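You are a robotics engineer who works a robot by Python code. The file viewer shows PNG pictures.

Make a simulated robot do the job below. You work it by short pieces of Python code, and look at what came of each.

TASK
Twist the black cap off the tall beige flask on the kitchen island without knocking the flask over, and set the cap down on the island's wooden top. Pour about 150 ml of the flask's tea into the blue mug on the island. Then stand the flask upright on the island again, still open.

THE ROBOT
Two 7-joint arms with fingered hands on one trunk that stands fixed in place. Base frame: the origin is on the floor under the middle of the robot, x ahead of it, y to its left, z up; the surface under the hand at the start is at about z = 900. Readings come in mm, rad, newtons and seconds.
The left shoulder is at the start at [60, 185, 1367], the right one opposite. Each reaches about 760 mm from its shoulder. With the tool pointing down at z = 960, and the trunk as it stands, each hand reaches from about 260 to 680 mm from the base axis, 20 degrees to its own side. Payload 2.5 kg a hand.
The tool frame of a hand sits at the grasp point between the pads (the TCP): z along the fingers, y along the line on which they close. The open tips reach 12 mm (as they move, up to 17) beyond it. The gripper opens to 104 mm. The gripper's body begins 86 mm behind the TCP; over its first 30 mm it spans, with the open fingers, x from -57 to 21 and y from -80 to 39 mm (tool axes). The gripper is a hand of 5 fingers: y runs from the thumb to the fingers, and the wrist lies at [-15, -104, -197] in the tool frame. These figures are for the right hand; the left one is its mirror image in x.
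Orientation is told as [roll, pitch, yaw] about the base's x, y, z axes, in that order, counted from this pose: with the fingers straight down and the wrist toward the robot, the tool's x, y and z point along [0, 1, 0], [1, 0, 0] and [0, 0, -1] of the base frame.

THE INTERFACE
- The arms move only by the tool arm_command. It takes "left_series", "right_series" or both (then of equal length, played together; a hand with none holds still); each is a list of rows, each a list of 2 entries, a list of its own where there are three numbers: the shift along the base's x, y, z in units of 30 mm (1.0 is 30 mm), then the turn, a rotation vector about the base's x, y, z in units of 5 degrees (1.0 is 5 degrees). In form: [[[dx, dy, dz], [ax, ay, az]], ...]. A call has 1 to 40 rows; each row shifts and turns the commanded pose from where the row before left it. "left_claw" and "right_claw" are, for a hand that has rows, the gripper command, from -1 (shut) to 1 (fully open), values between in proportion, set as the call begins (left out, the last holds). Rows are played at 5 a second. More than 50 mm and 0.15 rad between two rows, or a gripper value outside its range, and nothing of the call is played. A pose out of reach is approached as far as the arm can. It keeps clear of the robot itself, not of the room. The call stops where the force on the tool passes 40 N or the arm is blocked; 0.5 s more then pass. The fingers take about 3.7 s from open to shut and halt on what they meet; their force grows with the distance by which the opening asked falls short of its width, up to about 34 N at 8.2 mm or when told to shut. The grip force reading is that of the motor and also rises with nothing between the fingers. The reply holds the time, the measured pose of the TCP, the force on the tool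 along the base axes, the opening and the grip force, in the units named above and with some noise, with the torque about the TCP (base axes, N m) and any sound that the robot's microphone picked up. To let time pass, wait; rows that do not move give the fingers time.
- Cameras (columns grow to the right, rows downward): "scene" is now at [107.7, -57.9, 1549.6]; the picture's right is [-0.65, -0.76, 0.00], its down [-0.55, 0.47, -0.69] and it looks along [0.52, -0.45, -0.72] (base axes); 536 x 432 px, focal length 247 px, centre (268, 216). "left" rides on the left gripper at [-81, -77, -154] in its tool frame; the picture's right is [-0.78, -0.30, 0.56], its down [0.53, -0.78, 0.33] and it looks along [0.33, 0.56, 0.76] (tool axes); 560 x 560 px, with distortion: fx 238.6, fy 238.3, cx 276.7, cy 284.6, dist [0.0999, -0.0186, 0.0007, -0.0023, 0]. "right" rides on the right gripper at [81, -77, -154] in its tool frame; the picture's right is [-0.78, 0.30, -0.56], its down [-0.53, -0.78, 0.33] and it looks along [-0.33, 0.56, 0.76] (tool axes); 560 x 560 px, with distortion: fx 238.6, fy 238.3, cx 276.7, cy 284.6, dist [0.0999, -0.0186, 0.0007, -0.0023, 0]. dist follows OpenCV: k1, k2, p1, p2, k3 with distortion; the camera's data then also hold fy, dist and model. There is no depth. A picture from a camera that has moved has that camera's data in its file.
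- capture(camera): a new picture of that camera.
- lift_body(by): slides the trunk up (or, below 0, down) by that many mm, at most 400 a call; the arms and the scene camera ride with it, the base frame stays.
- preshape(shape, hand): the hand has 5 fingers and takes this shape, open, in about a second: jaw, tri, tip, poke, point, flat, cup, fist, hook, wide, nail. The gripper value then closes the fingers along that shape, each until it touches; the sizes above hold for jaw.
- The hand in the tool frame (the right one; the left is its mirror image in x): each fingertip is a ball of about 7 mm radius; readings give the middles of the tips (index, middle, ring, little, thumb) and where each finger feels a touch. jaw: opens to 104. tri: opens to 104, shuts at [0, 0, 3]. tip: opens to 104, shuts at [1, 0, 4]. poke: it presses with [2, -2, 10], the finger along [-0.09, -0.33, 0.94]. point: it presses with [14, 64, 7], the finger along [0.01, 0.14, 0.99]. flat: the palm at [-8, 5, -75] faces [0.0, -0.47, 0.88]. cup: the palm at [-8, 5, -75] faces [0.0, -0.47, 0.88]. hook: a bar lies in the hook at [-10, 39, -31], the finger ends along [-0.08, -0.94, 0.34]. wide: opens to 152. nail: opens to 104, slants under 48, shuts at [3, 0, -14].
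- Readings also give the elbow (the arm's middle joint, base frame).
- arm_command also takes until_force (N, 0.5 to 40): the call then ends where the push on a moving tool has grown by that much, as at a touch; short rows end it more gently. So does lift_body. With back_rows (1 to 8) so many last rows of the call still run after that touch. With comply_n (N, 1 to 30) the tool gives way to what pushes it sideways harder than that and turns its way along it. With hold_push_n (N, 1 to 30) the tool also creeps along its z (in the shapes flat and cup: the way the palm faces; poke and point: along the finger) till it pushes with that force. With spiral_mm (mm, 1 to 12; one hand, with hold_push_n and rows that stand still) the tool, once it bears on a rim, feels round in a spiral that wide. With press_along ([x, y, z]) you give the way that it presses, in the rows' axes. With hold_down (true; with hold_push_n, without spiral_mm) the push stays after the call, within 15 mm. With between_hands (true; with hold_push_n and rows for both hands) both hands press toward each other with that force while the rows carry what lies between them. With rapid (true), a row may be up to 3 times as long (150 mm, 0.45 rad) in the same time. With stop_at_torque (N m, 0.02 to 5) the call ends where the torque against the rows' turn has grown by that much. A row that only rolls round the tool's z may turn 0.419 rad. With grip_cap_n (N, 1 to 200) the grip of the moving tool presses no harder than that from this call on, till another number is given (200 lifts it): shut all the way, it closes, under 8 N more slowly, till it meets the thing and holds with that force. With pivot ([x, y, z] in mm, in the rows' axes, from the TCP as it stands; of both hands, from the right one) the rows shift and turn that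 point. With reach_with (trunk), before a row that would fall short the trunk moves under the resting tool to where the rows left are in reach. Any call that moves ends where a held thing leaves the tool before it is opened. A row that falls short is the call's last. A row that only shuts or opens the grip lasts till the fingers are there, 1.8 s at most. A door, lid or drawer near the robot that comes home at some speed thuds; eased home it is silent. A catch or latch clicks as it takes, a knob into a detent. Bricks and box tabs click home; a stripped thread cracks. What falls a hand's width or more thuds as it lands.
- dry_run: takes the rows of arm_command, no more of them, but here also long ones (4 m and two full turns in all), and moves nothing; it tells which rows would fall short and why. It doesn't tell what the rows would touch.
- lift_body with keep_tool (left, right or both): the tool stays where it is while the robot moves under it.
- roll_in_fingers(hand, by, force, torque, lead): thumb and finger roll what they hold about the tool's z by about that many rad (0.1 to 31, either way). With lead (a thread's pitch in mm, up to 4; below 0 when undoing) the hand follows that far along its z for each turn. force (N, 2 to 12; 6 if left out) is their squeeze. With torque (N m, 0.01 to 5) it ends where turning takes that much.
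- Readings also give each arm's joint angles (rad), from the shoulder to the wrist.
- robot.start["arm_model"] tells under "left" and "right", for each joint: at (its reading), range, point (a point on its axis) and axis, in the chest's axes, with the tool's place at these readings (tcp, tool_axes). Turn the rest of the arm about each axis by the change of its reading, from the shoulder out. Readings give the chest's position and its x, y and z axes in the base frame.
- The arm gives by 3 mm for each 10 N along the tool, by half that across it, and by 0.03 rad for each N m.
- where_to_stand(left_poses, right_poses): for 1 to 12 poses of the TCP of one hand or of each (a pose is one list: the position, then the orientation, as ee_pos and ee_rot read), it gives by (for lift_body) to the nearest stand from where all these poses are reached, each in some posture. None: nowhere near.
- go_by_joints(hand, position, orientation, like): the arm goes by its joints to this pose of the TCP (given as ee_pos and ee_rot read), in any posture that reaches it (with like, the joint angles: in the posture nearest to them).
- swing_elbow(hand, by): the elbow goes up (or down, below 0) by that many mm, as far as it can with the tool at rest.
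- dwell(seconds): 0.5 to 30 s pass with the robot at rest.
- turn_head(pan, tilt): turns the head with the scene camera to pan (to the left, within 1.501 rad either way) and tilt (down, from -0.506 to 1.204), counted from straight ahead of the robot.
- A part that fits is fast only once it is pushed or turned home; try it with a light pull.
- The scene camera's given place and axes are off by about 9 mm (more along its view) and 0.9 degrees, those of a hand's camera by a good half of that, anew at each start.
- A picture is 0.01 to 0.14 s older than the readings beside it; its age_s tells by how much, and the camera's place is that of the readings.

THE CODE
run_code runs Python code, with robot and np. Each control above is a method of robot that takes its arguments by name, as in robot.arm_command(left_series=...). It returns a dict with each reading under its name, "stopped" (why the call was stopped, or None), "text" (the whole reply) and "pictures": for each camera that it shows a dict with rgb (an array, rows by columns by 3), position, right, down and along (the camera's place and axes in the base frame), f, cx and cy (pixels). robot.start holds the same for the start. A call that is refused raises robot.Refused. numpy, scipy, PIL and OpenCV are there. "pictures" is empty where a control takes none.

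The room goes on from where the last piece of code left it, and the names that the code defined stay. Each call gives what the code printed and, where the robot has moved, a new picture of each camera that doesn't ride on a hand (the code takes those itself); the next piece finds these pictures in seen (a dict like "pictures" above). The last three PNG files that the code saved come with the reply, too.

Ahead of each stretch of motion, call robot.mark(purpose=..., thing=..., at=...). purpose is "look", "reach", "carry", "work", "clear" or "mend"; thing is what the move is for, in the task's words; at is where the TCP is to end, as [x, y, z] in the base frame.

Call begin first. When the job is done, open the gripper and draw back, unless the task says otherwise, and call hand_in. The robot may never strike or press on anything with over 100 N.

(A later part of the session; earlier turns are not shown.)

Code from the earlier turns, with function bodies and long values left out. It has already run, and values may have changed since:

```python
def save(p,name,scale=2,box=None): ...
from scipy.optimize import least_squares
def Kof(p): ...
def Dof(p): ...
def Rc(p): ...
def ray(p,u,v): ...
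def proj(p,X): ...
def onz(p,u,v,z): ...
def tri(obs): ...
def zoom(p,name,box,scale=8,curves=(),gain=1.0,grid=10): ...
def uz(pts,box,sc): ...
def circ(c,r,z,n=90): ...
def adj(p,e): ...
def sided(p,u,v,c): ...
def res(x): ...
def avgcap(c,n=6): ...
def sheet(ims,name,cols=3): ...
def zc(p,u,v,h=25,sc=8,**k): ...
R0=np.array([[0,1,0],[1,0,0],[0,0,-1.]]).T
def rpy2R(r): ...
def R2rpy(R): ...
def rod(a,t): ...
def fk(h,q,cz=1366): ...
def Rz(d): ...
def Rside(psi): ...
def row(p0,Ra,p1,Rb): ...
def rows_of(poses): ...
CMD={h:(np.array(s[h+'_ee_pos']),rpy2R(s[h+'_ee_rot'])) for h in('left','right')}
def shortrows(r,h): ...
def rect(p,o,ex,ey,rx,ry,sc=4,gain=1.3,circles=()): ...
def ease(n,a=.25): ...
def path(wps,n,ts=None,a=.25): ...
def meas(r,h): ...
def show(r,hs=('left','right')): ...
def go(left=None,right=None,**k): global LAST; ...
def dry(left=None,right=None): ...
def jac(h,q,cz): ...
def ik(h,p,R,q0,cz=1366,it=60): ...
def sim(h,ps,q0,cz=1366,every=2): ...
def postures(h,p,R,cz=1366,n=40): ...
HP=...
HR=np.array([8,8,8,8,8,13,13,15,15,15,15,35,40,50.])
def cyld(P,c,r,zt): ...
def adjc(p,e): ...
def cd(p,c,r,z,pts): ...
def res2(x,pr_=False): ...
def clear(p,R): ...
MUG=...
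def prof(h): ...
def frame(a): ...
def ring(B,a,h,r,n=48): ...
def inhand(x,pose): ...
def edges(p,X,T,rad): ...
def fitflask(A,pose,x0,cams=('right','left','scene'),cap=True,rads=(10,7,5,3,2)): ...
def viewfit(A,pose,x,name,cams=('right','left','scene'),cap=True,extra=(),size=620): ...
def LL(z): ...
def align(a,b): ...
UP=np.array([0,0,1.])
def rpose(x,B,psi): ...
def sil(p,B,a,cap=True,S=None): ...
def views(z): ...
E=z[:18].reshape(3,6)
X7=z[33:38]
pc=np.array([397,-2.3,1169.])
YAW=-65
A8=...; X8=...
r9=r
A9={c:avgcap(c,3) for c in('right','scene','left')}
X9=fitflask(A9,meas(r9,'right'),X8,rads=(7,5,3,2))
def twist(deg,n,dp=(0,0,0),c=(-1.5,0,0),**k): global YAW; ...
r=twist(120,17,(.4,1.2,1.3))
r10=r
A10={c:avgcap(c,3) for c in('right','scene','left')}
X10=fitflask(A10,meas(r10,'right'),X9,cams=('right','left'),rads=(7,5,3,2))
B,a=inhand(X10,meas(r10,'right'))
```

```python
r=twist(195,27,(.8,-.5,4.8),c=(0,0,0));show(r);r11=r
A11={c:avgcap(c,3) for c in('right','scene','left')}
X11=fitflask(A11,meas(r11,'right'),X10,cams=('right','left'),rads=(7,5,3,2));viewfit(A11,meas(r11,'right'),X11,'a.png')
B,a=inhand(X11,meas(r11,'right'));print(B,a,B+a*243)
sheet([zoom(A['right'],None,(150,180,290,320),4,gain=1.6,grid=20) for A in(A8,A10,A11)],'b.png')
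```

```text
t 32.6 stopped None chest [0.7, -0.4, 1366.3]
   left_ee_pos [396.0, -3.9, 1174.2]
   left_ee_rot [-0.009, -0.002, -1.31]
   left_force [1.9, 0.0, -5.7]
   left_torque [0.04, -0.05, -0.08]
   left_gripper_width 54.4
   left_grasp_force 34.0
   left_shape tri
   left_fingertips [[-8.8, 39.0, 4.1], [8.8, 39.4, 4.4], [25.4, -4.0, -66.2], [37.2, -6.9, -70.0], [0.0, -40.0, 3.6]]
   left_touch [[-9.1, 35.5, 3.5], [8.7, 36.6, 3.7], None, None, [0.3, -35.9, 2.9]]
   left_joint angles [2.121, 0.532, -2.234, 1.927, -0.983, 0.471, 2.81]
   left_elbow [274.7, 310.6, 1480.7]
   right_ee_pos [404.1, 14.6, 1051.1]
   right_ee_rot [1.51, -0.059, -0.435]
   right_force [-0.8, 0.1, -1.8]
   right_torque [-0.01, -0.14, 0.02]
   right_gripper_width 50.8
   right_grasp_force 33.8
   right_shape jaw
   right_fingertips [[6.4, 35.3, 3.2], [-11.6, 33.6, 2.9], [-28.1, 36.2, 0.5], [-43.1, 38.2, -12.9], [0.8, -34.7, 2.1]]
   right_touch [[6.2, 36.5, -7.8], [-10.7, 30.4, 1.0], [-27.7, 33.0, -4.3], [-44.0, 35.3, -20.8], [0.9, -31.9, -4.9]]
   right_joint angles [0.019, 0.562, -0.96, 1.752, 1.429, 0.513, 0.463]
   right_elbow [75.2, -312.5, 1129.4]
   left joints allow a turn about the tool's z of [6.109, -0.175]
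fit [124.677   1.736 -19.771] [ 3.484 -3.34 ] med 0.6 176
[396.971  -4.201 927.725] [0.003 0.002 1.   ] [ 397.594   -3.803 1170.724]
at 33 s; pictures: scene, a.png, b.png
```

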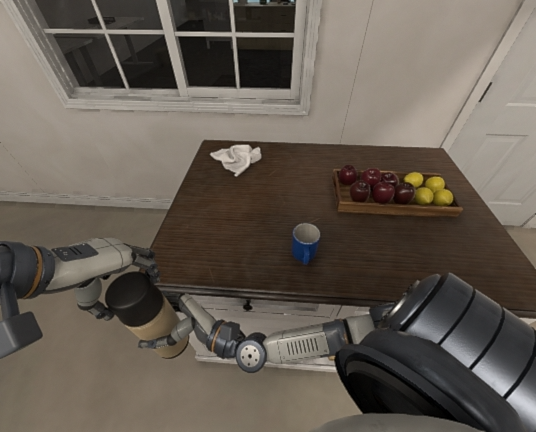

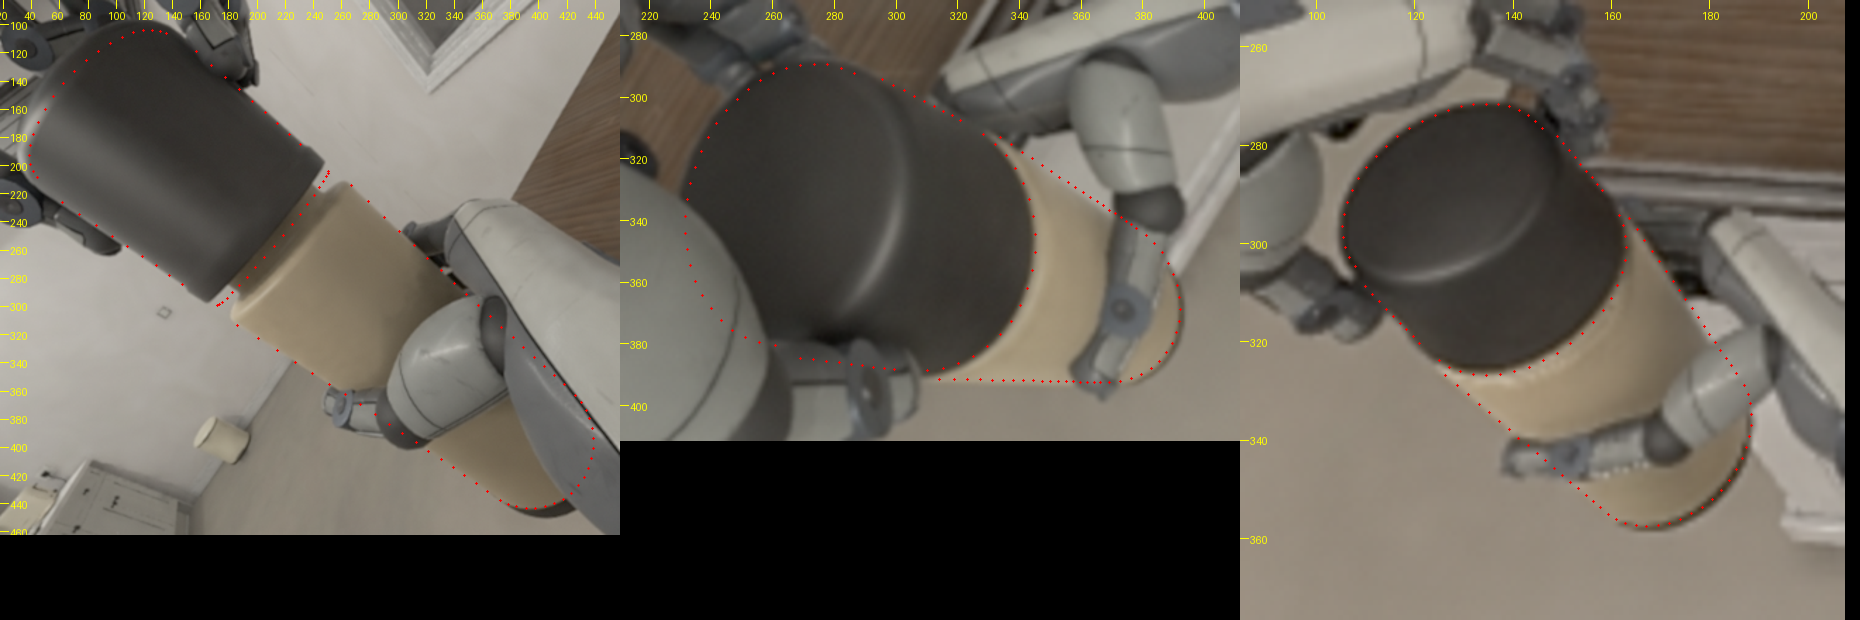

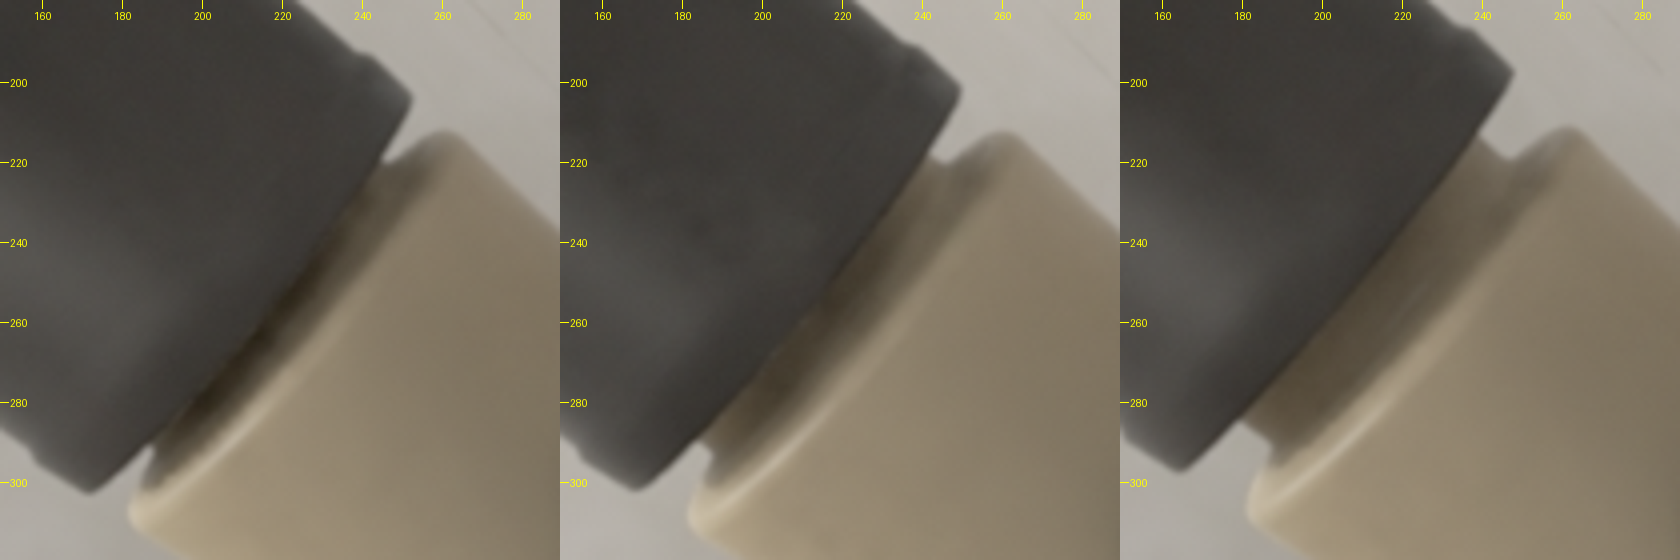

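```python
r=go(left=[CMD['left']]*2,left_claw=0.78);show(r)
assert r['left_gripper_width']>86
p0,Ra=CMD['left']
ps=[(p0,Rz(-345*u)@Ra) for u in ease(24,.15)]
d=dry(left=ps)
if not shortrows(d,'left'):
    r=go(left=ps);YAW-=345;show(r);r12=r
    A12={c:avgcap(c,3) for c in('right','scene','left')}
    sheet([zoom(A['left'],None,(200,260,420,440),3,gain=1.6,grid=20) for A in(A8,A12)]+[zoom(A['right'],None,(10,80,330,340),2,gain=1.6,grid=20) for A in(A11,A12)],'b.png',2)
```

```text
t 34.8 stopped None chest [0.8, -0.4, 1366.3]
   left_ee_pos [397.7, -4.4, 1171.4]
   left_ee_rot [-0.007, -0.002, -1.31]
   left_force [-0.7, 0.2, 0.5]
   left_mean force [-0.21, 0.11, -0.44]
   left_torque [0.01, 0.0, -0.02]
   left_gripper_width 95.2
   left_grasp_force 0.1
   left_shape tri
   left_fingertips [[-8.3, 53.2, 4.5], [9.3, 53.4, 4.5], [26.0, -6.9, -58.8], [37.1, -8.2, -64.1], [-0.1, -55.3, 3.4]]
   left_joint angles [2.117, 0.531, -2.236, 1.923, -0.984, 0.469, 2.81]
   left_elbow [271.0, 306.9, 1482.6]
   right_ee_pos [405.4, 15.7, 1050.9]
   right_ee_rot [1.511, -0.052, -0.434]
   right_force [-0.2, -0.1, -5.9]
   right_mean force [-0.05, -0.15, -6.05]
   right_torque [0.14, -0.02, 0.02]
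   right_gripper_width 50.8
   right_grasp_force 34.0
   right_shape jaw
   right_fingertips [[6.4, 35.3, 3.2], [-11.6, 33.6, 2.9], [-28.1, 36.2, 0.5], [-43.1, 38.2, -12.9], [-0.2, -35.0, 2.0]]
   right_touch [[8.6, 37.8, -24.4], [-11.0, 30.2, 1.4], [-28.2, 33.2, -4.1], [-43.8, 36.5, -21.0], [0.2, -31.6, -5.7]]
   right_joint angles [0.019, 0.56, -0.96, 1.749, 1.431, 0.513, 0.466]
   right_elbow [75.8, -311.5, 1129.6]
   left joints allow a turn about the tool's z of [6.109, -0.175]
left max step 0.0 0.2799603070993357
every row is in reach
left fingertips at the last pose, as now bent (base frame): [[414.0, -54.0, 1171.0], [430.0, -46.0, 1171.0], [414.0, 15.0, 1234.0], [423.0, 22.0, 1239.0], [368.0, 44.0, 1172.0]]
t 40.1 stopped None chest [0.8, -0.5, 1366.6]
   left_ee_pos [396.2, -4.1, 1176.0]
   left_ee_rot [-0.001, -0.006, -1.048]
   left_force [0.1, 0.1, -0.8]
   left_torque [-0.02, -0.01, 0.0]
   left_gripper_width 93.2
   left_grasp_force 0.2
   left_shape tri
   left_fingertips [[-8.3, 53.2, 4.5], [9.3, 53.4, 4.5], [24.5, -7.0, -55.9], [35.3, -7.4, -61.5], [-0.1, -55.3, 3.4]]
   left_joint angles [1.927, 0.648, -1.958, 2.049, -1.651, 0.682, -2.716]
   left_elbow [275.5, 334.3, 1437.8]
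   right_ee_pos [405.5, 15.6, 1051.0]
   right_ee_rot [1.511, -0.052, -0.434]
   right_force [0.4, 0.3, -6.8]
   right_torque [0.1, -0.06, 0.02]
   right_gripper_width 50.7
   right_grasp_force 33.8
   right_shape jaw
   right_fingertips [[5.1, 36.2, 3.0], [-11.6, 33.6, 2.9], [-28.7, 35.8, -1.2], [-43.3, 39.8, -12.6], [-0.2, -35.0, 2.0]]
   right_touch [[7.0, 38.4, -23.3], [-11.4, 30.2, 1.7], [-27.6, 33.4, -4.1], [-43.3, 36.1, -21.2], [0.3, -32.1, -6.1]]
   right_joint angles [0.019, 0.56, -0.962, 1.747, 1.429, 0.515, 0.468]
   right_elbow [75.8, -311.5, 1129.6]
   left joints allow a turn about the tool's z of [0.0, -6.283]
at 40 s; pictures: scene, b.png
```

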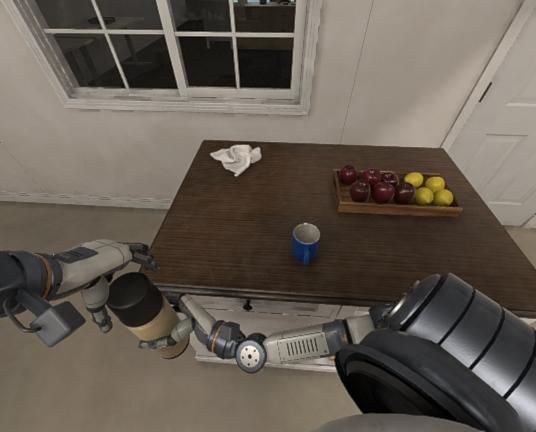

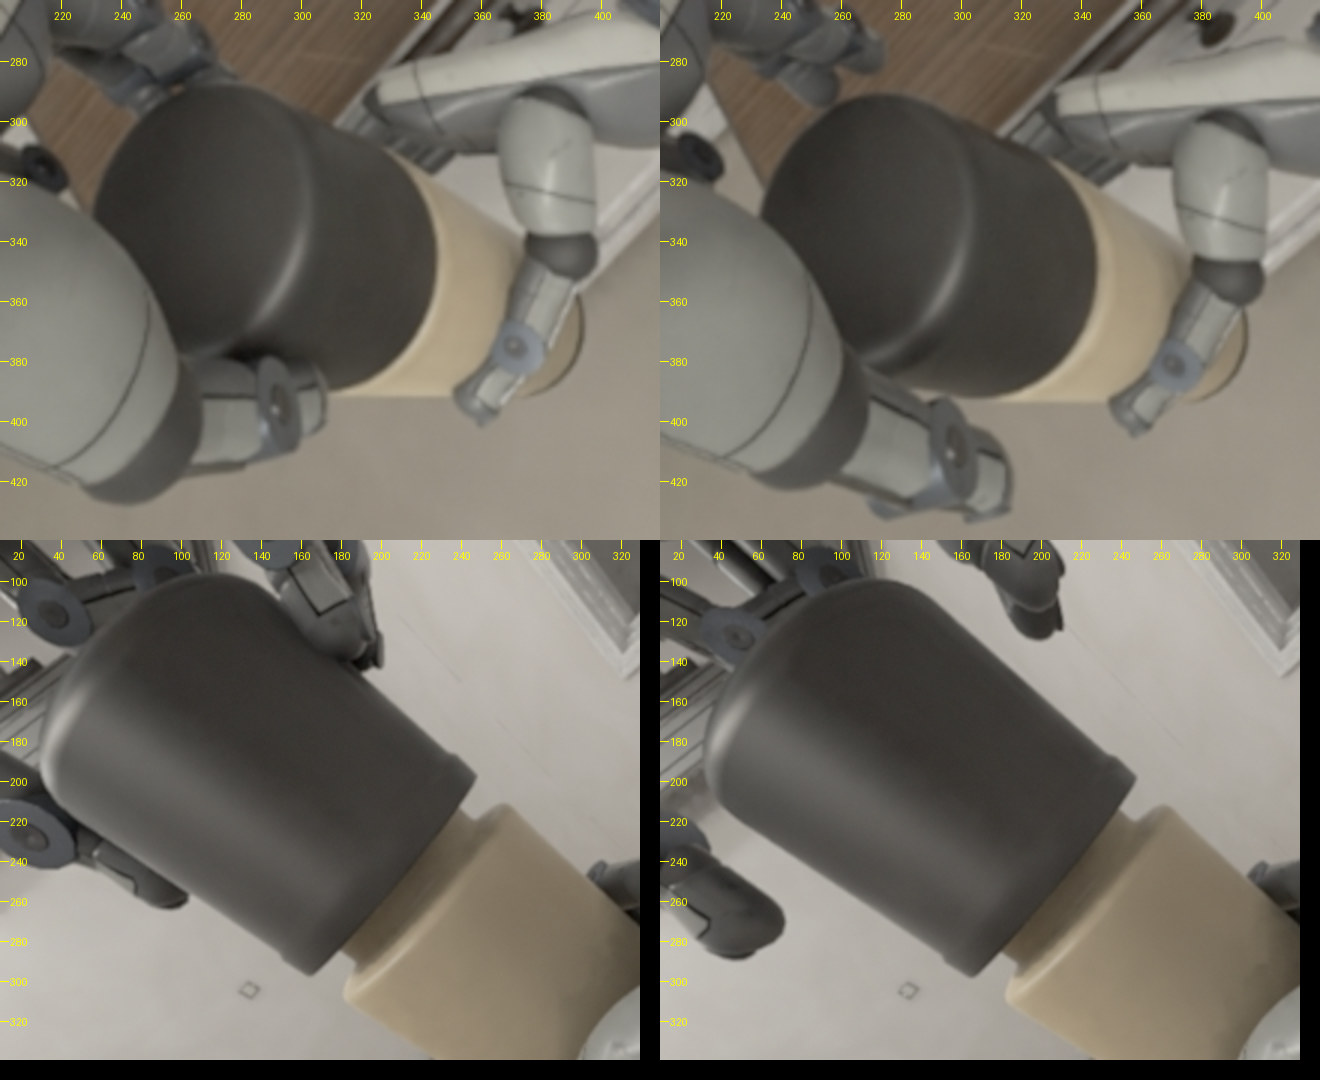

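```python
p0,Ra=CMD['left'];p1=p0+[.6,1.5,-2.5]
r=go(left=[(p0,Ra),(p1,Ra)]+[(p1,Ra)]*5,left_claw=-1);show(r,['left'])
assert r['left_grasp_force']>28
r=twist(110,16,(0,0,4.3),c=(0,0,0));show(r);r13=r
A13={c:avgcap(c,3) for c in('right','scene','left')}
sheet([zoom(A['right'],None,(140,170,290,320),4,gain=1.6,grid=20) for A in(A12,A13)],'b.png',2)
```

```text
t 41.8 stopped None chest [0.8, -0.4, 1366.6]
   left_ee_pos [395.7, -1.5, 1171.2]
   left_ee_rot [-0.002, -0.002, -1.045]
   left_force [-0.4, 0.4, 0.3]
   left_mean force [-0.01, -0.37, -0.18]
   left_torque [0.02, 0.05, 0.02]
   left_gripper_width 59.4
   left_grasp_force 33.8
   left_shape tri
   left_fingertips [[-9.0, 39.8, 3.8], [9.4, 40.5, 4.0], [24.6, -7.2, -60.0], [35.9, -8.6, -65.2], [-1.5, -39.4, 2.6]]
   left_touch [[-7.8, 35.6, 4.3], [7.7, 36.4, 4.3], None, None, [0.5, -35.1, 3.4]]
   left_joint angles [1.92, 0.654, -1.963, 2.051, -1.66, 0.679, -2.719]
   left_elbow [273.6, 332.8, 1439.2]
   left joints allow a turn about the tool's z of [0.0, -6.109]
t 45.3 stopped None chest [0.8, -0.5, 1366.9]
   left_ee_pos [395.9, -1.2, 1176.3]
   left_ee_rot [-0.006, -0.001, 0.878]
   left_force [-0.4, 0.2, 0.1]
   left_torque [-0.03, 0.02, 0.0]
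   left_gripper_width 55.2
   left_grasp_force 34.2
   left_shape tri
   left_fingertips [[-9.0, 39.8, 3.8], [9.4, 40.5, 4.0], [24.6, -5.4, -65.4], [37.3, -5.0, -71.6], [0.3, -39.1, 2.0]]
   left_touch [[-8.2, 35.8, 4.2], [8.9, 35.9, 3.6], None, None, [0.3, -34.5, 2.7]]
   left_joint angles [1.894, 0.044, -1.847, 1.787, -1.663, 1.796, -0.592]
   left_elbow [316.5, 179.1, 1446.7]
   right_ee_pos [405.5, 15.7, 1050.9]
   right_ee_rot [1.51, -0.056, -0.436]
   right_force [0.2, 1.0, -6.9]
   right_torque [0.06, -0.03, 0.01]
   right_gripper_width 50.8
   right_grasp_force 33.9
   right_shape jaw
   right_fingertips [[5.7, 35.9, 3.8], [-11.6, 33.6, 2.9], [-26.0, 35.8, -1.4], [-43.3, 39.8, -12.6], [0.6, -34.5, 1.4]]
   right_touch [[8.6, 37.8, -24.3], [-11.4, 30.6, 1.0], [-27.5, 33.2, -4.0], [-44.1, 36.1, -22.9], [0.1, -31.6, -6.3]]
   right_joint angles [0.019, 0.559, -0.962, 1.747, 1.429, 0.513, 0.464]
   right_elbow [77.2, -314.1, 1128.9]
   left joints allow a turn about the tool's z of [1.92, -4.363]
at 45 s; pictures: scene, b.png
```

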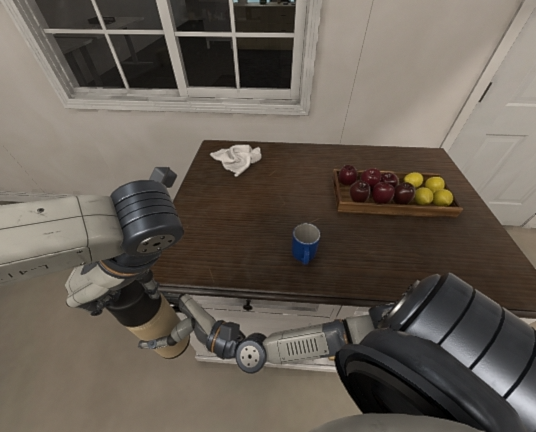

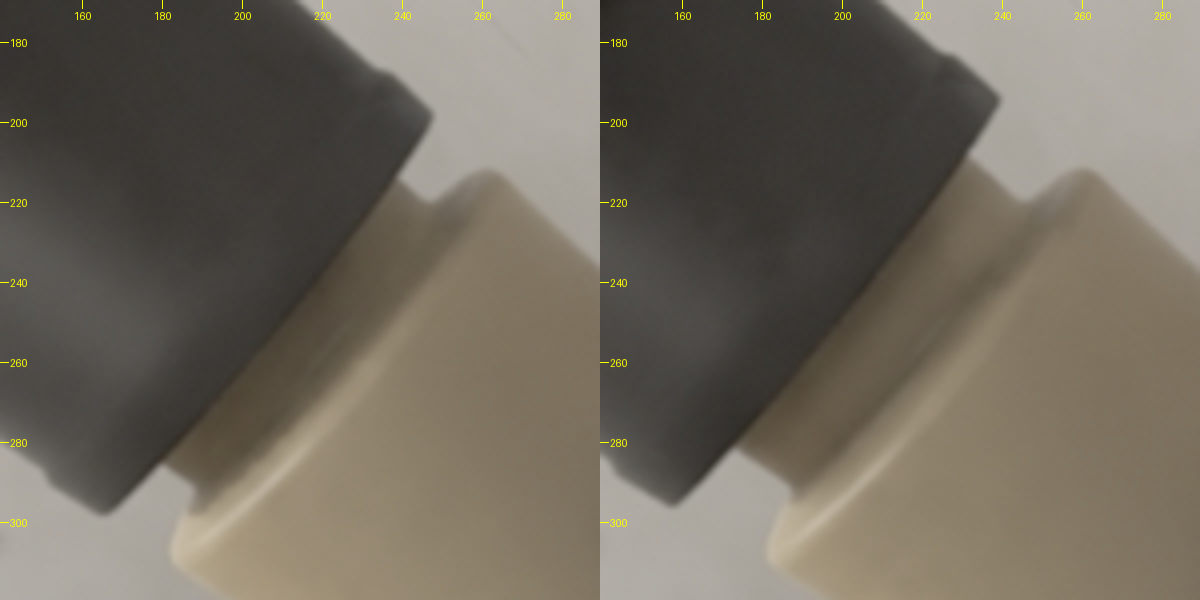

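```python
p0,Ra=CMD['left'];p1=p0+[0,0,62]
robot.mark(purpose='work',thing='black cap',at=p1.tolist())
ps=path([(p0,Ra),(p1,Ra)],7);d=dry(left=ps)
r=go(left=ps,until_force=7);show(r);r14=r
A14={c:avgcap(c,3) for c in('right','scene','left')}
zoom(A14['right'],'a.png',(0,0,460,480),2.3,gain=1.4,grid=20);zoom(A14['left'],'b.png',(200,240,440,440),4,gain=1.4,grid=20);zoom(A14['scene'],'c.png',(70,240,210,380),6,gain=1.4)
```

```text
left max step 10.71054321094607 0.0
every row is in reach
left fingertips at the last pose, as now bent (base frame): [[428.0, 23.0, 1235.0], [415.0, 34.0, 1235.0], [373.0, 10.0, 1304.0], [364.0, 18.0, 1310.0], [371.0, -32.0, 1236.0]]
t 48.2 stopped None chest [0.7, -0.4, 1366.9]
   left_ee_pos [397.2, -3.0, 1238.6]
   left_ee_rot [-0.006, -0.001, 0.873]
   left_force [0.8, 0.2, -0.8]
   left_torque [-0.02, -0.01, 0.02]
   left_gripper_width 54.9
   left_grasp_force 33.2
   left_shape tri
   left_fingertips [[-9.0, 39.8, 3.8], [9.4, 40.5, 4.0], [24.1, -4.0, -64.6], [37.3, -5.0, -71.6], [-0.7, -40.1, 3.0]]
   left_touch [[-7.9, 36.6, 4.3], [8.9, 36.9, 4.7], None, None, [-0.9, -35.0, 3.1]]
   left_joint angles [2.122, 0.045, -1.847, 1.754, -1.47, 1.763, -0.695]
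   left_elbow [292.9, 178.3, 1507.1]
   right_ee_pos [405.4, 15.6, 1051.1]
   right_ee_rot [1.51, -0.053, -0.437]
   right_force [0.0, 0.8, -6.2]
   right_torque [0.14, -0.01, -0.01]
   right_gripper_width 50.8
   right_grasp_force 33.9
   right_shape jaw
   right_fingertips [[5.7, 35.9, 3.8], [-11.6, 33.6, 2.9], [-28.2, 35.6, -0.8], [-42.9, 41.1, -13.0], [0.2, -34.5, 2.0]]
   right_touch [[8.0, 38.2, -24.5], [-11.2, 30.5, 1.5], [-27.4, 33.4, -3.7], [-42.4, 36.2, -20.7], [0.0, -32.3, -4.9]]
   right_joint angles [0.019, 0.56, -0.962, 1.747, 1.429, 0.515, 0.468]
   right_elbow [77.2, -314.1, 1128.9]
   left joints allow a turn about the tool's z of [1.92, -4.363]
at 48 s; pictures: scene, a.png, b.png, c.png
```

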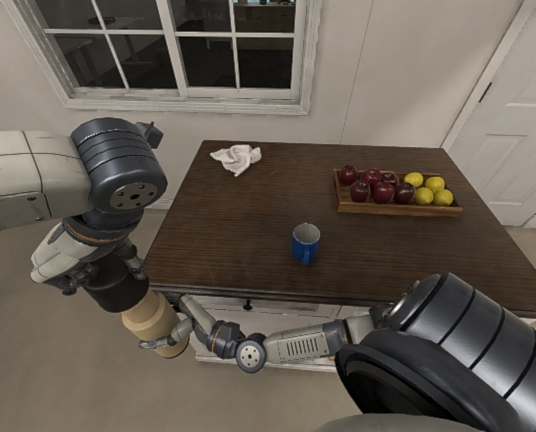

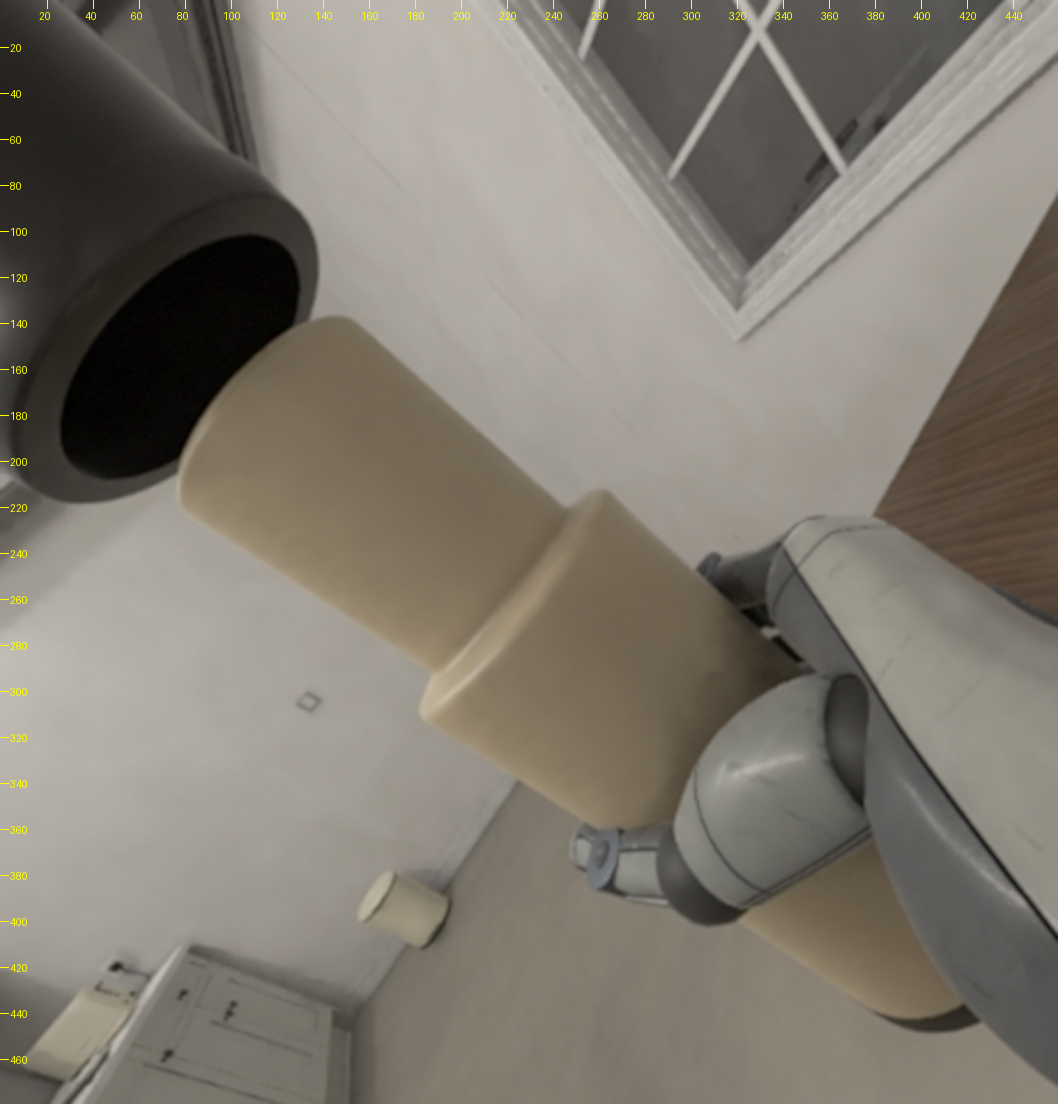

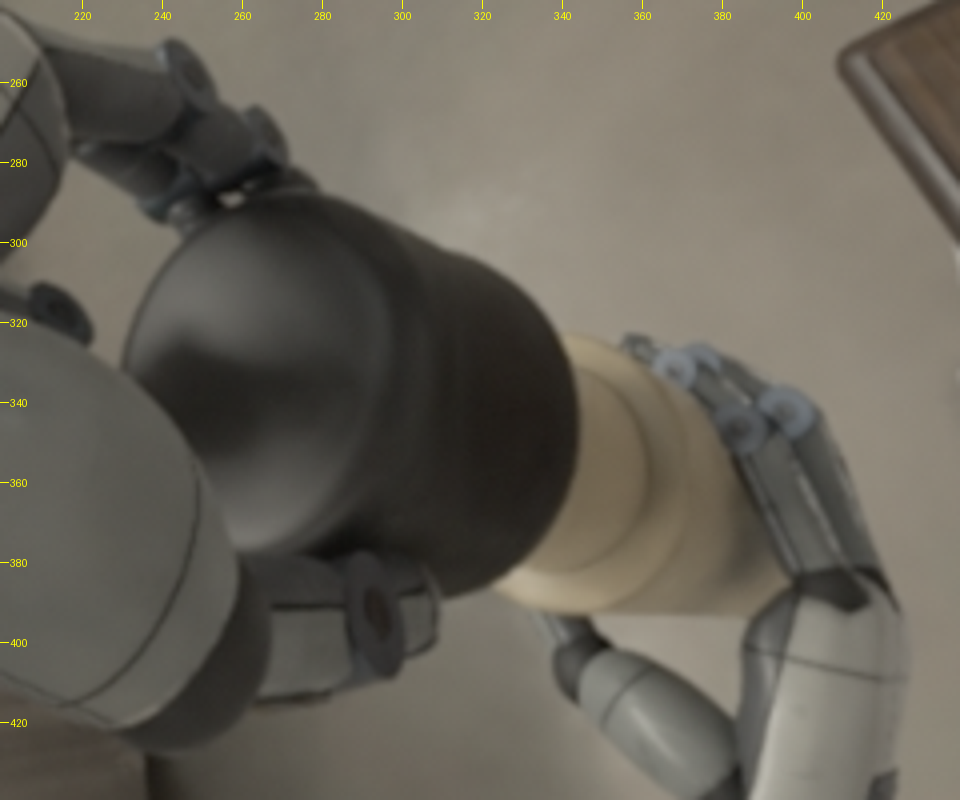

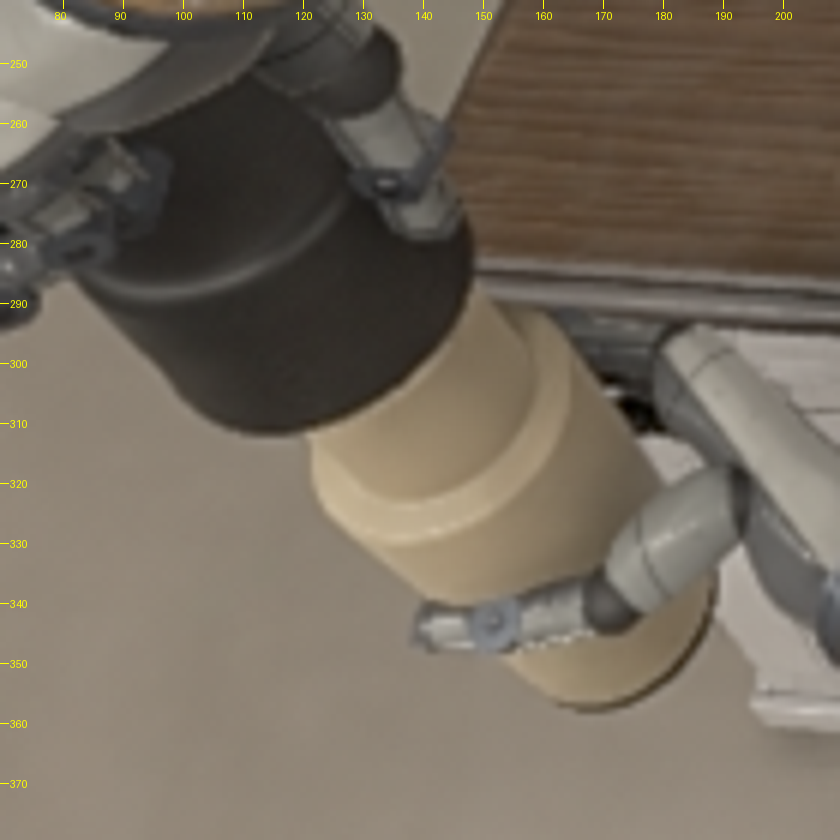

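```python
X14=fitflask(A14,meas(r14,'right'),X8,cams=('right','scene'),cap=False,rads=(3,2))
B,a=inhand(X8,meas(r14,'right'));print(B,a)
p=adjc(A14['right'],E[2])
def rh(p,u,v,B,a):
    o,d=ray(p,u,v);T=np.linspace(50,900,5000);X=o+T[:,None]*d-B;h=X@a;return np.linalg.norm(X-np.outer(h,a),axis=1),h
for u,v in uz([(360,324),(450,402),(560,503),(190,513),(300,583),(428,665),(602,489),(421,715)],(0,0),2.3):
    rr,h=rh(p,u,v,B,a);i=rr.argmin();print((rr[i].round(1),h[i].round(1)),end=' ')
print()
for u,v in uz([(300,325),(250,358),(205,415),(182,465)],(0,0),2.3):
    rr,h=rh(p,u,v,B,a);i=rr.argmin();print(np.interp(27,rr[:i][::-1],h[:i][::-1]).round(1),end=' ')
pl,Rl=meas(r14,'left')
cp=uz([(318,270),(305,215),(250,190),(130,260),(15,420),(25,485),(90,502),(170,480)],(0,0),2.3)
ff=least_squares(lambda x:cd(p,x[:2],36.6,x[2],cp),[397,-3,1195]);print('cap bottom',ff.x,ff.fun,Rl.T@(ff.x-pl))
ps_=adjc(A14['scene'],E[0])
c0=onz(ps_,135,281.5,904);c1=onz(ps_,235,286.3,904);c2=onz(ps_,204.5,140.5,904);print(c0,c1,c2)
eu=(c1-c0)/np.linalg.norm(c1-c0);ev=np.array([-eu[1],eu[0],0]);print(eu,ev,'shoulder',(np.array([60,185,904])-c0)@eu,(np.array([60,185,904])-c0)@ev)
for uv in[(338,211),(462,215),(333,180)]: print('tray',onz(ps_,*uv,904))
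for u_,v_ in[(120,70),(170,70),(220,70),(170,85)]:
    P=c0+eu*u_+ev*v_+[0,0,44];yw=np.degrees(np.arctan2(P[1]-185,P[0]-60))+8
    print(P,yw,robot.where_to_stand(left_poses=[P.tolist()+[0,0,np.radians(yw)]])['text'])
    dry(left=[CMD['left'],(P+[-30,30,200],Rz(yw)@R0),(P+[0,0,60],Rz(yw)@R0),(P,Rz(yw)@R0)],right=[CMD['right']]+[rpose(X8,[400,-280,960],30)]*3)
```

```text
fit [124.474   1.648 -20.887] [ 3.371 -2.436] med 0.39 95
[398.284  -3.454 924.158] [0.002 0.004 1.   ]
(np.float64(27.8), np.float64(251.8)) (np.float64(28.3), np.float64(230.1)) (np.float64(28.0), np.float64(197.1)) (np.float64(27.0), np.float64(252.4)) (np.float64(26.8), np.float64(229.6)) (np.float64(26.4), np.float64(197.0)) (np.float64(37.9), np.float64(191.6)) (np.float64(37.4), np.float64(191.1)) 
253.6 254.0 253.5 253.1 cap bottom [ 395.141   -3.169 1191.043] [ 1.953 -0.594 -2.798  3.822 -0.135 -1.702  1.356  0.311] [ 1.754 -1.5   47.545]
[630.383   8.682 904.   ] [ 427.164 -202.148  904.   ] [1188.369 -556.943  904.   ]
[-0.694 -0.72   0.   ] [ 0.72  -0.694  0.   ] shoulder 268.8949431447907 -533.0295488518368
tray [ 423.534 -666.106  904.   ]
tray [ 115.354 -988.738  904.   ]
tray [ 552.061 -796.545  904.   ]
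[ 597.503 -126.295  948.   ] -22.07730402436768 by: None
left max step 215.7491633847191 1.2579862711861747
right max step 285.95481205192135 0.6108059025416537
left hand would fall short: row 2, 3 (row 2: joint 2 at its end (1 is at the shoulder); short by 17.0 mm and 0.0 rad; the last pose is in reach with the trunk moved by -100.0 mm; with reach_with the robot looks for a place from which the rows are in reach)
left fingertips at the last pose, as now bent (base frame): [[631.0, -150.0, 944.0], [637.0, -134.0, 944.0], [603.0, -102.0, 1013.0], [606.0, -91.0, 1019.0], [559.0, -113.0, 945.0]]
right fingertips at the last pose, as now bent (base frame): [[438.0, -297.0, 1095.0], [437.0, -296.0, 1078.0], [434.0, -301.0, 1061.0], [425.0, -313.0, 1047.0], [401.0, -238.0, 1085.0]]
[ 562.804 -162.294  948.   ] -26.633456412103726 by: None
left max step 209.80009152615872 1.33750613157477
right max step 285.95481205192135 0.6108059025416537
left hand would fall short: row 2, 3 (row 2: the arm would meet the robot's body; short by 5.0 mm and 0.0 rad; the last pose is in reach with the trunk moved by -100.0 mm; with reach_with the robot looks for a place from which the rows are in reach)
left fingertips at the last pose, as now bent (base frame): [[594.0, -189.0, 944.0], [602.0, -173.0, 944.0], [570.0, -139.0, 1013.0], [574.0, -128.0, 1019.0], [526.0, -146.0, 945.0]]
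right fingertips at the last pose, as now bent (base frame): [[438.0, -297.0, 1095.0], [437.0, -296.0, 1078.0], [434.0, -301.0, 1061.0], [425.0, -313.0, 1047.0], [401.0, -238.0, 1085.0]]
[ 528.104 -198.294  948.   ] -31.31135396731665 by: -200.0
left max step 215.60254012316958 1.4191508459842288
right max step 285.95481205192135 0.6108059025416537
left hand would fall short: row 2, 3 (row 2: the arm would meet the robot's body; short by 6.0 mm and 0.0 rad; the last pose is in reach with the trunk moved by -100.0 mm; with reach_with the robot looks for a place from which the rows are in reach)
left fingertips at the last pose, as now bent (base frame): [[557.0, -228.0, 944.0], [566.0, -212.0, 944.0], [537.0, -176.0, 1013.0], [542.0, -165.0, 1019.0], [493.0, -179.0, 945.0]]
right fingertips at the last pose, as now bent (base frame): [[438.0, -297.0, 1095.0], [437.0, -296.0, 1078.0], [434.0, -301.0, 1061.0], [425.0, -313.0, 1047.0], [401.0, -238.0, 1085.0]]
[ 573.603 -172.704  948.   ] -26.855678945310373 by: None
left max step 223.4038841595618 1.3413846464513484
right max step 285.95481205192135 0.6108059025416537
left hand would fall short: row 2, 3 (row 2: joint 2 at its end (1 is at the shoulder); short by 32.0 mm and 0.0 rad; the last pose is in reach with the trunk moved by -150.0 mm; with reach_with the robot looks for a place from which the rows are in reach)
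left fingertips at the last pose, as now bent (base frame): [[605.0, -200.0, 944.0], [613.0, -183.0, 944.0], [581.0, -149.0, 1013.0], [585.0, -138.0, 1019.0], [537.0, -157.0, 945.0]]
right fingertips at the last pose, as now bent (base frame): [[438.0, -297.0, 1095.0], [437.0, -296.0, 1078.0], [434.0, -301.0, 1061.0], [425.0, -313.0, 1047.0], [401.0, -238.0, 1085.0]]
at 48 s; pictures: scene
```

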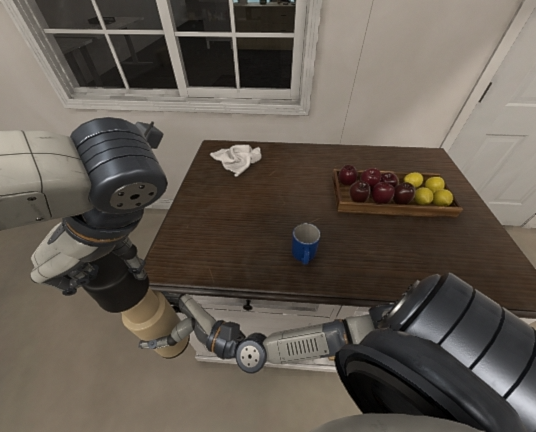

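```python
ZT=904.;RIM=997.;HL=254.;RN=27.4
def lipz(th): 
    t=np.radians(th);return max(ZT+22+HL*np.cos(t)+10.6*np.sin(t),RIM+np.interp(th,[70,80,90],[27,22,19]))
def lipd(th): return np.interp(th,[0,20,35,48,60,90],[-125,-68,-32,-12,-10,-12])
def pourpose(x,th,phi,dz=0,dxy=(0,0)):
    u=np.array([np.cos(np.radians(phi)),np.sin(np.radians(phi)),0]);T=rod(np.cross(UP,u),np.radians(th))
    p,R=rpose(x,[0,0,0],phi-55);L=np.r_[MUG+dxy,lipz(th)+dz]+u*lipd(th)
    return L+T@(p-(UP*HL+u*RN)),T@R
DZ=120;PHI=58
XH=np.array([127.5,1.7,-20,np.radians(3.2),np.radians(-3.1)])
wait=pourpose(XH,0,PHI,DZ+10)
CAPP=c0+eu*205+ev*72;print(CAPP,wait[0],inhand(XH,wait))
lgoal=(CAPP+[0,0,46+DZ+22],Rz(-30)@R0)
N=24
rp=path([CMD['right'],rpose(XH,[392,-110,935],54),rpose(XH,[355,-330,1030],28),wait],N,ts=[0,.2,.6,1],a=.3)
lp=path([CMD['left'],(CMD['left'][0]+[20,-5,4],Rz(32)@R0),lgoal],N,ts=[0,.22,1],a=.3)
for l,q in list(zip(lp,rp))[::2]:
    B,a=inhand(XH,q);P=l[0]+(HP*[-1,1,1])@l[1].T
    print(B.round(),l[0].round(),'cap-lip',np.linalg.norm(l[0][:2]-B[:2]).round(),(l[0][2]-47-B[2]-254).round(),'lefthand',(cyld(P,B[:2],38,B[2]+254)-HR).min().round(),'mug',(np.linalg.norm(B[:2]-MUG)-78).round())
dry(left=lp,right=rp)
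ex=[pourpose(XH,t,PHI,DZ) for t in(15,30,45,60,70,80,90,100)]
dry(left=lp[::2]+[(CAPP+[0,0,40+DZ],lgoal[1]),(CAPP+[0,0,95+DZ],lgoal[1])]+[(np.array([450,-200,1130+DZ]),Rz(-60)@R0)]*6,right=rp[::2]+ex)
q=sim('right',rp,r14['right_joint angles'],every=6);sim('right',ex,q,every=1)
for pz in ex: print(((pz[0]+HP@pz[1].T)[:,2]-HR-DZ).round())
```

```text
[ 539.954 -188.882  904.   ] [ 320.609 -563.214 1182.326] (array([ 300.756, -565.924, 1056.   ]), array([-0., -0.,  1.]))
[397.  -4. 924.] [ 397.   -1. 1239.] cap-lip 3.0 14.0 lefthand 54.0 mug 354.0
[396. -18. 924.] [ 399.   -1. 1240.] cap-lip 17.0 15.0 lefthand 53.0 mug 341.0
[395. -53. 926.] [ 404.   -2. 1243.] cap-lip 52.0 16.0 lefthand 53.0 mug 306.0
[ 393. -102.  933.] [ 413.   -4. 1244.] cap-lip 100.0 10.0 lefthand 55.0 mug 257.0
[ 387. -158.  952.] [ 424.  -13. 1240.] cap-lip 150.0 -13.0 lefthand 80.0 mug 201.0
[ 378. -215.  978.] [ 438.  -27. 1229.] cap-lip 197.0 -50.0 lefthand 123.0 mug 144.0
[ 367. -273. 1007.] [ 453.  -48. 1213.] cap-lip 242.0 -95.0 lefthand 109.0 mug 86.0
[ 354. -333. 1031.] [ 470.  -72. 1193.] cap-lip 285.0 -139.0 lefthand 122.0 mug 29.0
[ 341. -394. 1046.] [ 488. -101. 1169.] cap-lip 328.0 -178.0 lefthand 159.0 mug -19.0
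[ 327. -455. 1053.] [ 506. -131. 1142.] cap-lip 371.0 -212.0 lefthand 206.0 mug -20.0
[ 314. -511. 1056.] [ 523. -160. 1117.] cap-lip 409.0 -239.0 lefthand 251.0 mug 23.0
[ 304. -550. 1056.] [ 535. -180. 1099.] cap-lip 436.0 -258.0 lefthand 284.0 mug 59.0
[ 301. -566. 1056.] [ 540. -189. 1092.] cap-lip 447.0 -265.0 lefthand 297.0 mug 74.0
left max step 22.475432580423394 0.07342388156448337
right max step 33.68275706351659 0.05965721938433772
every row is in reach
left fingertips at the last pose, as now bent (base frame): [[570.0, -217.0, 1088.0], [579.0, -202.0, 1088.0], [548.0, -166.0, 1157.0], [553.0, -155.0, 1163.0], [504.0, -171.0, 1089.0]]
right fingertips at the last pose, as now bent (base frame): [[327.0, -598.0, 1190.0], [326.0, -597.0, 1173.0], [321.0, -600.0, 1157.0], [308.0, -606.0, 1143.0], [321.0, -528.0, 1180.0]]
left max step 159.29942237426468 0.5235987755982987
right max step 67.12621333159272 0.26179938779914946
every row is in reach
left fingertips at the last pose, as now bent (base frame): [[462.0, -240.0, 1246.0], [477.0, -231.0, 1246.0], [469.0, -185.0, 1315.0], [479.0, -178.0, 1321.0], [428.0, -167.0, 1247.0]]
right fingertips at the last pose, as now bent (base frame): [[350.0, -561.0, 1198.0], [340.0, -575.0, 1200.0], [330.0, -587.0, 1208.0], [317.0, -592.0, 1223.0], [304.0, -555.0, 1145.0]]
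0 [ 404.   15. 1050.] [ 0.02  0.56 -0.96  1.75  1.43  0.51  0.47] 0.0 elb [  76. -315. 1129.] wr [ 226. -121. 1041.]
6 [ 403.  -85. 1059.] [-0.12  0.77 -0.85  1.87  1.47  0.67  0.55] 0.0 elb [  48. -363. 1162.] wr [ 204. -187. 1049.]
12 [ 382. -261. 1133.] [-0.55  1.31 -0.52  2.17  1.8   1.1   0.63] 0.0 elb [  33. -443. 1289.] wr [ 160. -287. 1123.]
18 [ 345. -449. 1180.] [-0.69  1.97 -0.8   2.1   2.23  1.67  1.29] 0.0 elb [ 129. -440. 1427.] wr [ 128. -398. 1169.]
24 [ 321. -563. 1182.] [-0.65  1.97 -0.94  1.86  2.4   1.58  1.55] 0.0 elb [ 125. -440. 1431.] wr [ 118. -470. 1172.]
0 [ 326. -555. 1175.] [-0.7   1.99 -0.89  1.88  2.43  1.61  1.28] 0.0 elb [ 132. -438. 1432.] wr [ 122. -463. 1172.]
1 [ 331. -547. 1168.] [-0.75  2.02 -0.84  1.91  2.46  1.64  1.02] 0.0 elb [ 141. -435. 1433.] wr [ 127. -455. 1174.]
2 [ 332. -544. 1153.] [-0.83  2.02 -0.77  1.91  2.48  1.67  0.75] 0.0 elb [ 147. -434. 1426.] wr [ 130. -450. 1166.]
3 [ 327. -553. 1131.] [-0.94  1.98 -0.69  1.85  2.47  1.68  0.5 ] 0.0 elb [ 146. -438. 1410.] wr [ 127. -455. 1151.]
4 [ 323. -560. 1114.] [-1.02  1.94 -0.61  1.79  2.45  1.68  0.32] 0.0 elb [ 142. -441. 1397.] wr [ 125. -459. 1137.]
5 [ 321. -563. 1131.] [-1.    2.05 -0.7   1.86  2.52  1.73  0.22] 0.0 elb [ 163. -431. 1414.] wr [ 125. -458. 1158.]
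6 [ 321. -563. 1151.] [-0.97  2.16 -0.78  1.93  2.58  1.77  0.12] 0.0 elb [ 182. -418. 1432.] wr [ 127. -454. 1179.]
7 [ 323. -560. 1173.] [-0.95  2.27 -0.84  2.02  2.63  1.8   0.01] 0.0 elb [ 201. -401. 1450.] wr [ 132. -446. 1202.]
[1067. 1051. 1036. 1025. 1030. 1072. 1019. 1071. 1016. 1039. 1006. 1106. 1012. 1002.]
[1071. 1057. 1044. 1037. 1012. 1080. 1034. 1079. 1030. 1031. 1012. 1096. 1014. 1004.]
[1064. 1053. 1044. 1041.  987. 1076. 1041. 1075. 1035. 1015. 1011. 1071. 1007.  996.]
[1047. 1040. 1035. 1036.  958. 1061. 1039. 1060. 1033.  993. 1003. 1035.  992.  981.]
[1032. 1027. 1026. 1030.  938. 1046. 1034. 1045. 1027.  975.  996. 1006.  979.  968.]
[1050. 1048. 1049. 1056.  953. 1064. 1061. 1063. 1055.  992. 1022. 1010.  999.  988.]
[1069. 1069. 1074. 1083.  972. 1081. 1089. 1080. 1083. 1011. 1049. 1014. 1021. 1009.]
[1088. 1092. 1099. 1111.  996. 1100. 1117. 1099. 1111. 1033. 1079. 1021. 1044. 1033.]
at 48 s; pictures: scene
```

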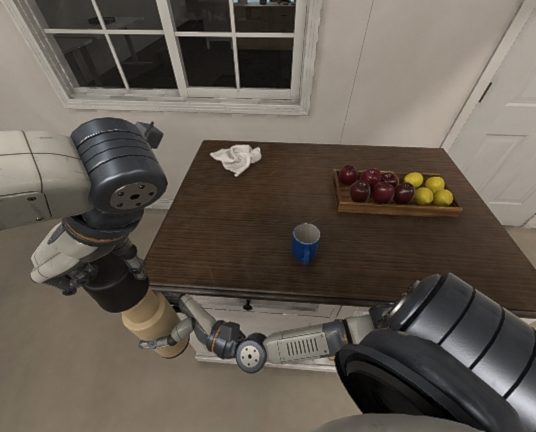

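```python
PHI=65;wait=pourpose(XH,0,PHI,DZ+10)
rp=path([CMD['right'],rpose(XH,[395,-110,933],55),rpose(XH,[365,-330,1030],32),wait],N,ts=[0,.2,.6,1],a=.3)
lp=path([CMD['left'],(CMD['left'][0]+[20,-5,10],Rz(32)@R0),lgoal],N,ts=[0,.22,1],a=.3)
d=dry(left=lp,right=rp)
assert not shortrows(d,'left') and not shortrows(d,'right')
robot.mark(purpose='carry',thing='black cap',at=(CAPP+[0,0,46]).tolist())
r=go(left=lp,right=rp);show(r);r15=r
A15={c:avgcap(c,3) for c in('right','scene','left')}
save(A15['right'],'a.png',1.6);save(A15['left'],'b.png',1.6)
```

```text
left max step 23.055100039848924 0.07342388156448337
right max step 33.71227060877347 0.052773694070760345
every row is in reach
left fingertips at the last pose, as now bent (base frame): [[570.0, -217.0, 1088.0], [579.0, -202.0, 1088.0], [548.0, -166.0, 1157.0], [553.0, -155.0, 1163.0], [504.0, -171.0, 1089.0]]
right fingertips at the last pose, as now bent (base frame): [[347.0, -603.0, 1190.0], [346.0, -602.0, 1173.0], [342.0, -606.0, 1157.0], [329.0, -614.0, 1143.0], [333.0, -535.0, 1180.0]]
t 54.1 stopped None chest [0.7, -0.9, 1366.4]
   left_ee_pos [538.5, -189.3, 1091.5]
   left_ee_rot [-0.001, -0.004, -0.521]
   left_force [0.6, 0.1, -0.4]
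   left_torque [0.03, 0.0, -0.01]
   left_gripper_width 54.6
   left_grasp_force 34.0
   left_shape tri
   left_fingertips [[-9.0, 39.8, 3.8], [8.0, 40.9, 4.2], [24.1, -4.0, -64.6], [37.3, -5.0, -71.6], [-0.7, -40.1, 3.0]]
   left_touch [[-7.7, 36.3, 3.9], [8.0, 35.8, 3.7], None, None, [-0.3, -34.7, 3.3]]
   left_joint angles [1.403, -0.284, -1.632, 0.75, -2.065, 0.902, -2.456]
   left_elbow [309.4, 90.3, 1323.3]
   right_ee_pos [336.7, -569.6, 1181.4]
   right_ee_rot [1.521, -0.057, -1.395]
   right_force [-0.5, 0.5, -5.2]
   right_torque [0.01, -0.14, -0.01]
   right_gripper_width 50.9
   right_grasp_force 33.9
   right_shape jaw
   right_fingertips [[4.8, 36.0, 3.7], [-11.6, 33.6, 2.9], [-28.2, 35.6, -0.8], [-42.9, 41.1, -13.0], [0.2, -34.5, 2.0]]
   right_touch [[8.1, 38.7, -24.6], [-12.2, 30.7, 0.6], [-28.5, 33.8, -4.5], [-44.1, 36.0, -21.8], [-0.3, -32.8, -4.7]]
   right_joint angles [-0.555, 1.915, -0.972, 1.714, 2.227, 1.466, 1.602]
   right_elbow [111.6, -445.4, 1426.2]
   left joints allow a turn about the tool's z of [0.175, -0.349]
   right joints allow a turn about the tool's z of [1.047, -1.571]
at 54 s; pictures: scene, a.png, b.png
```

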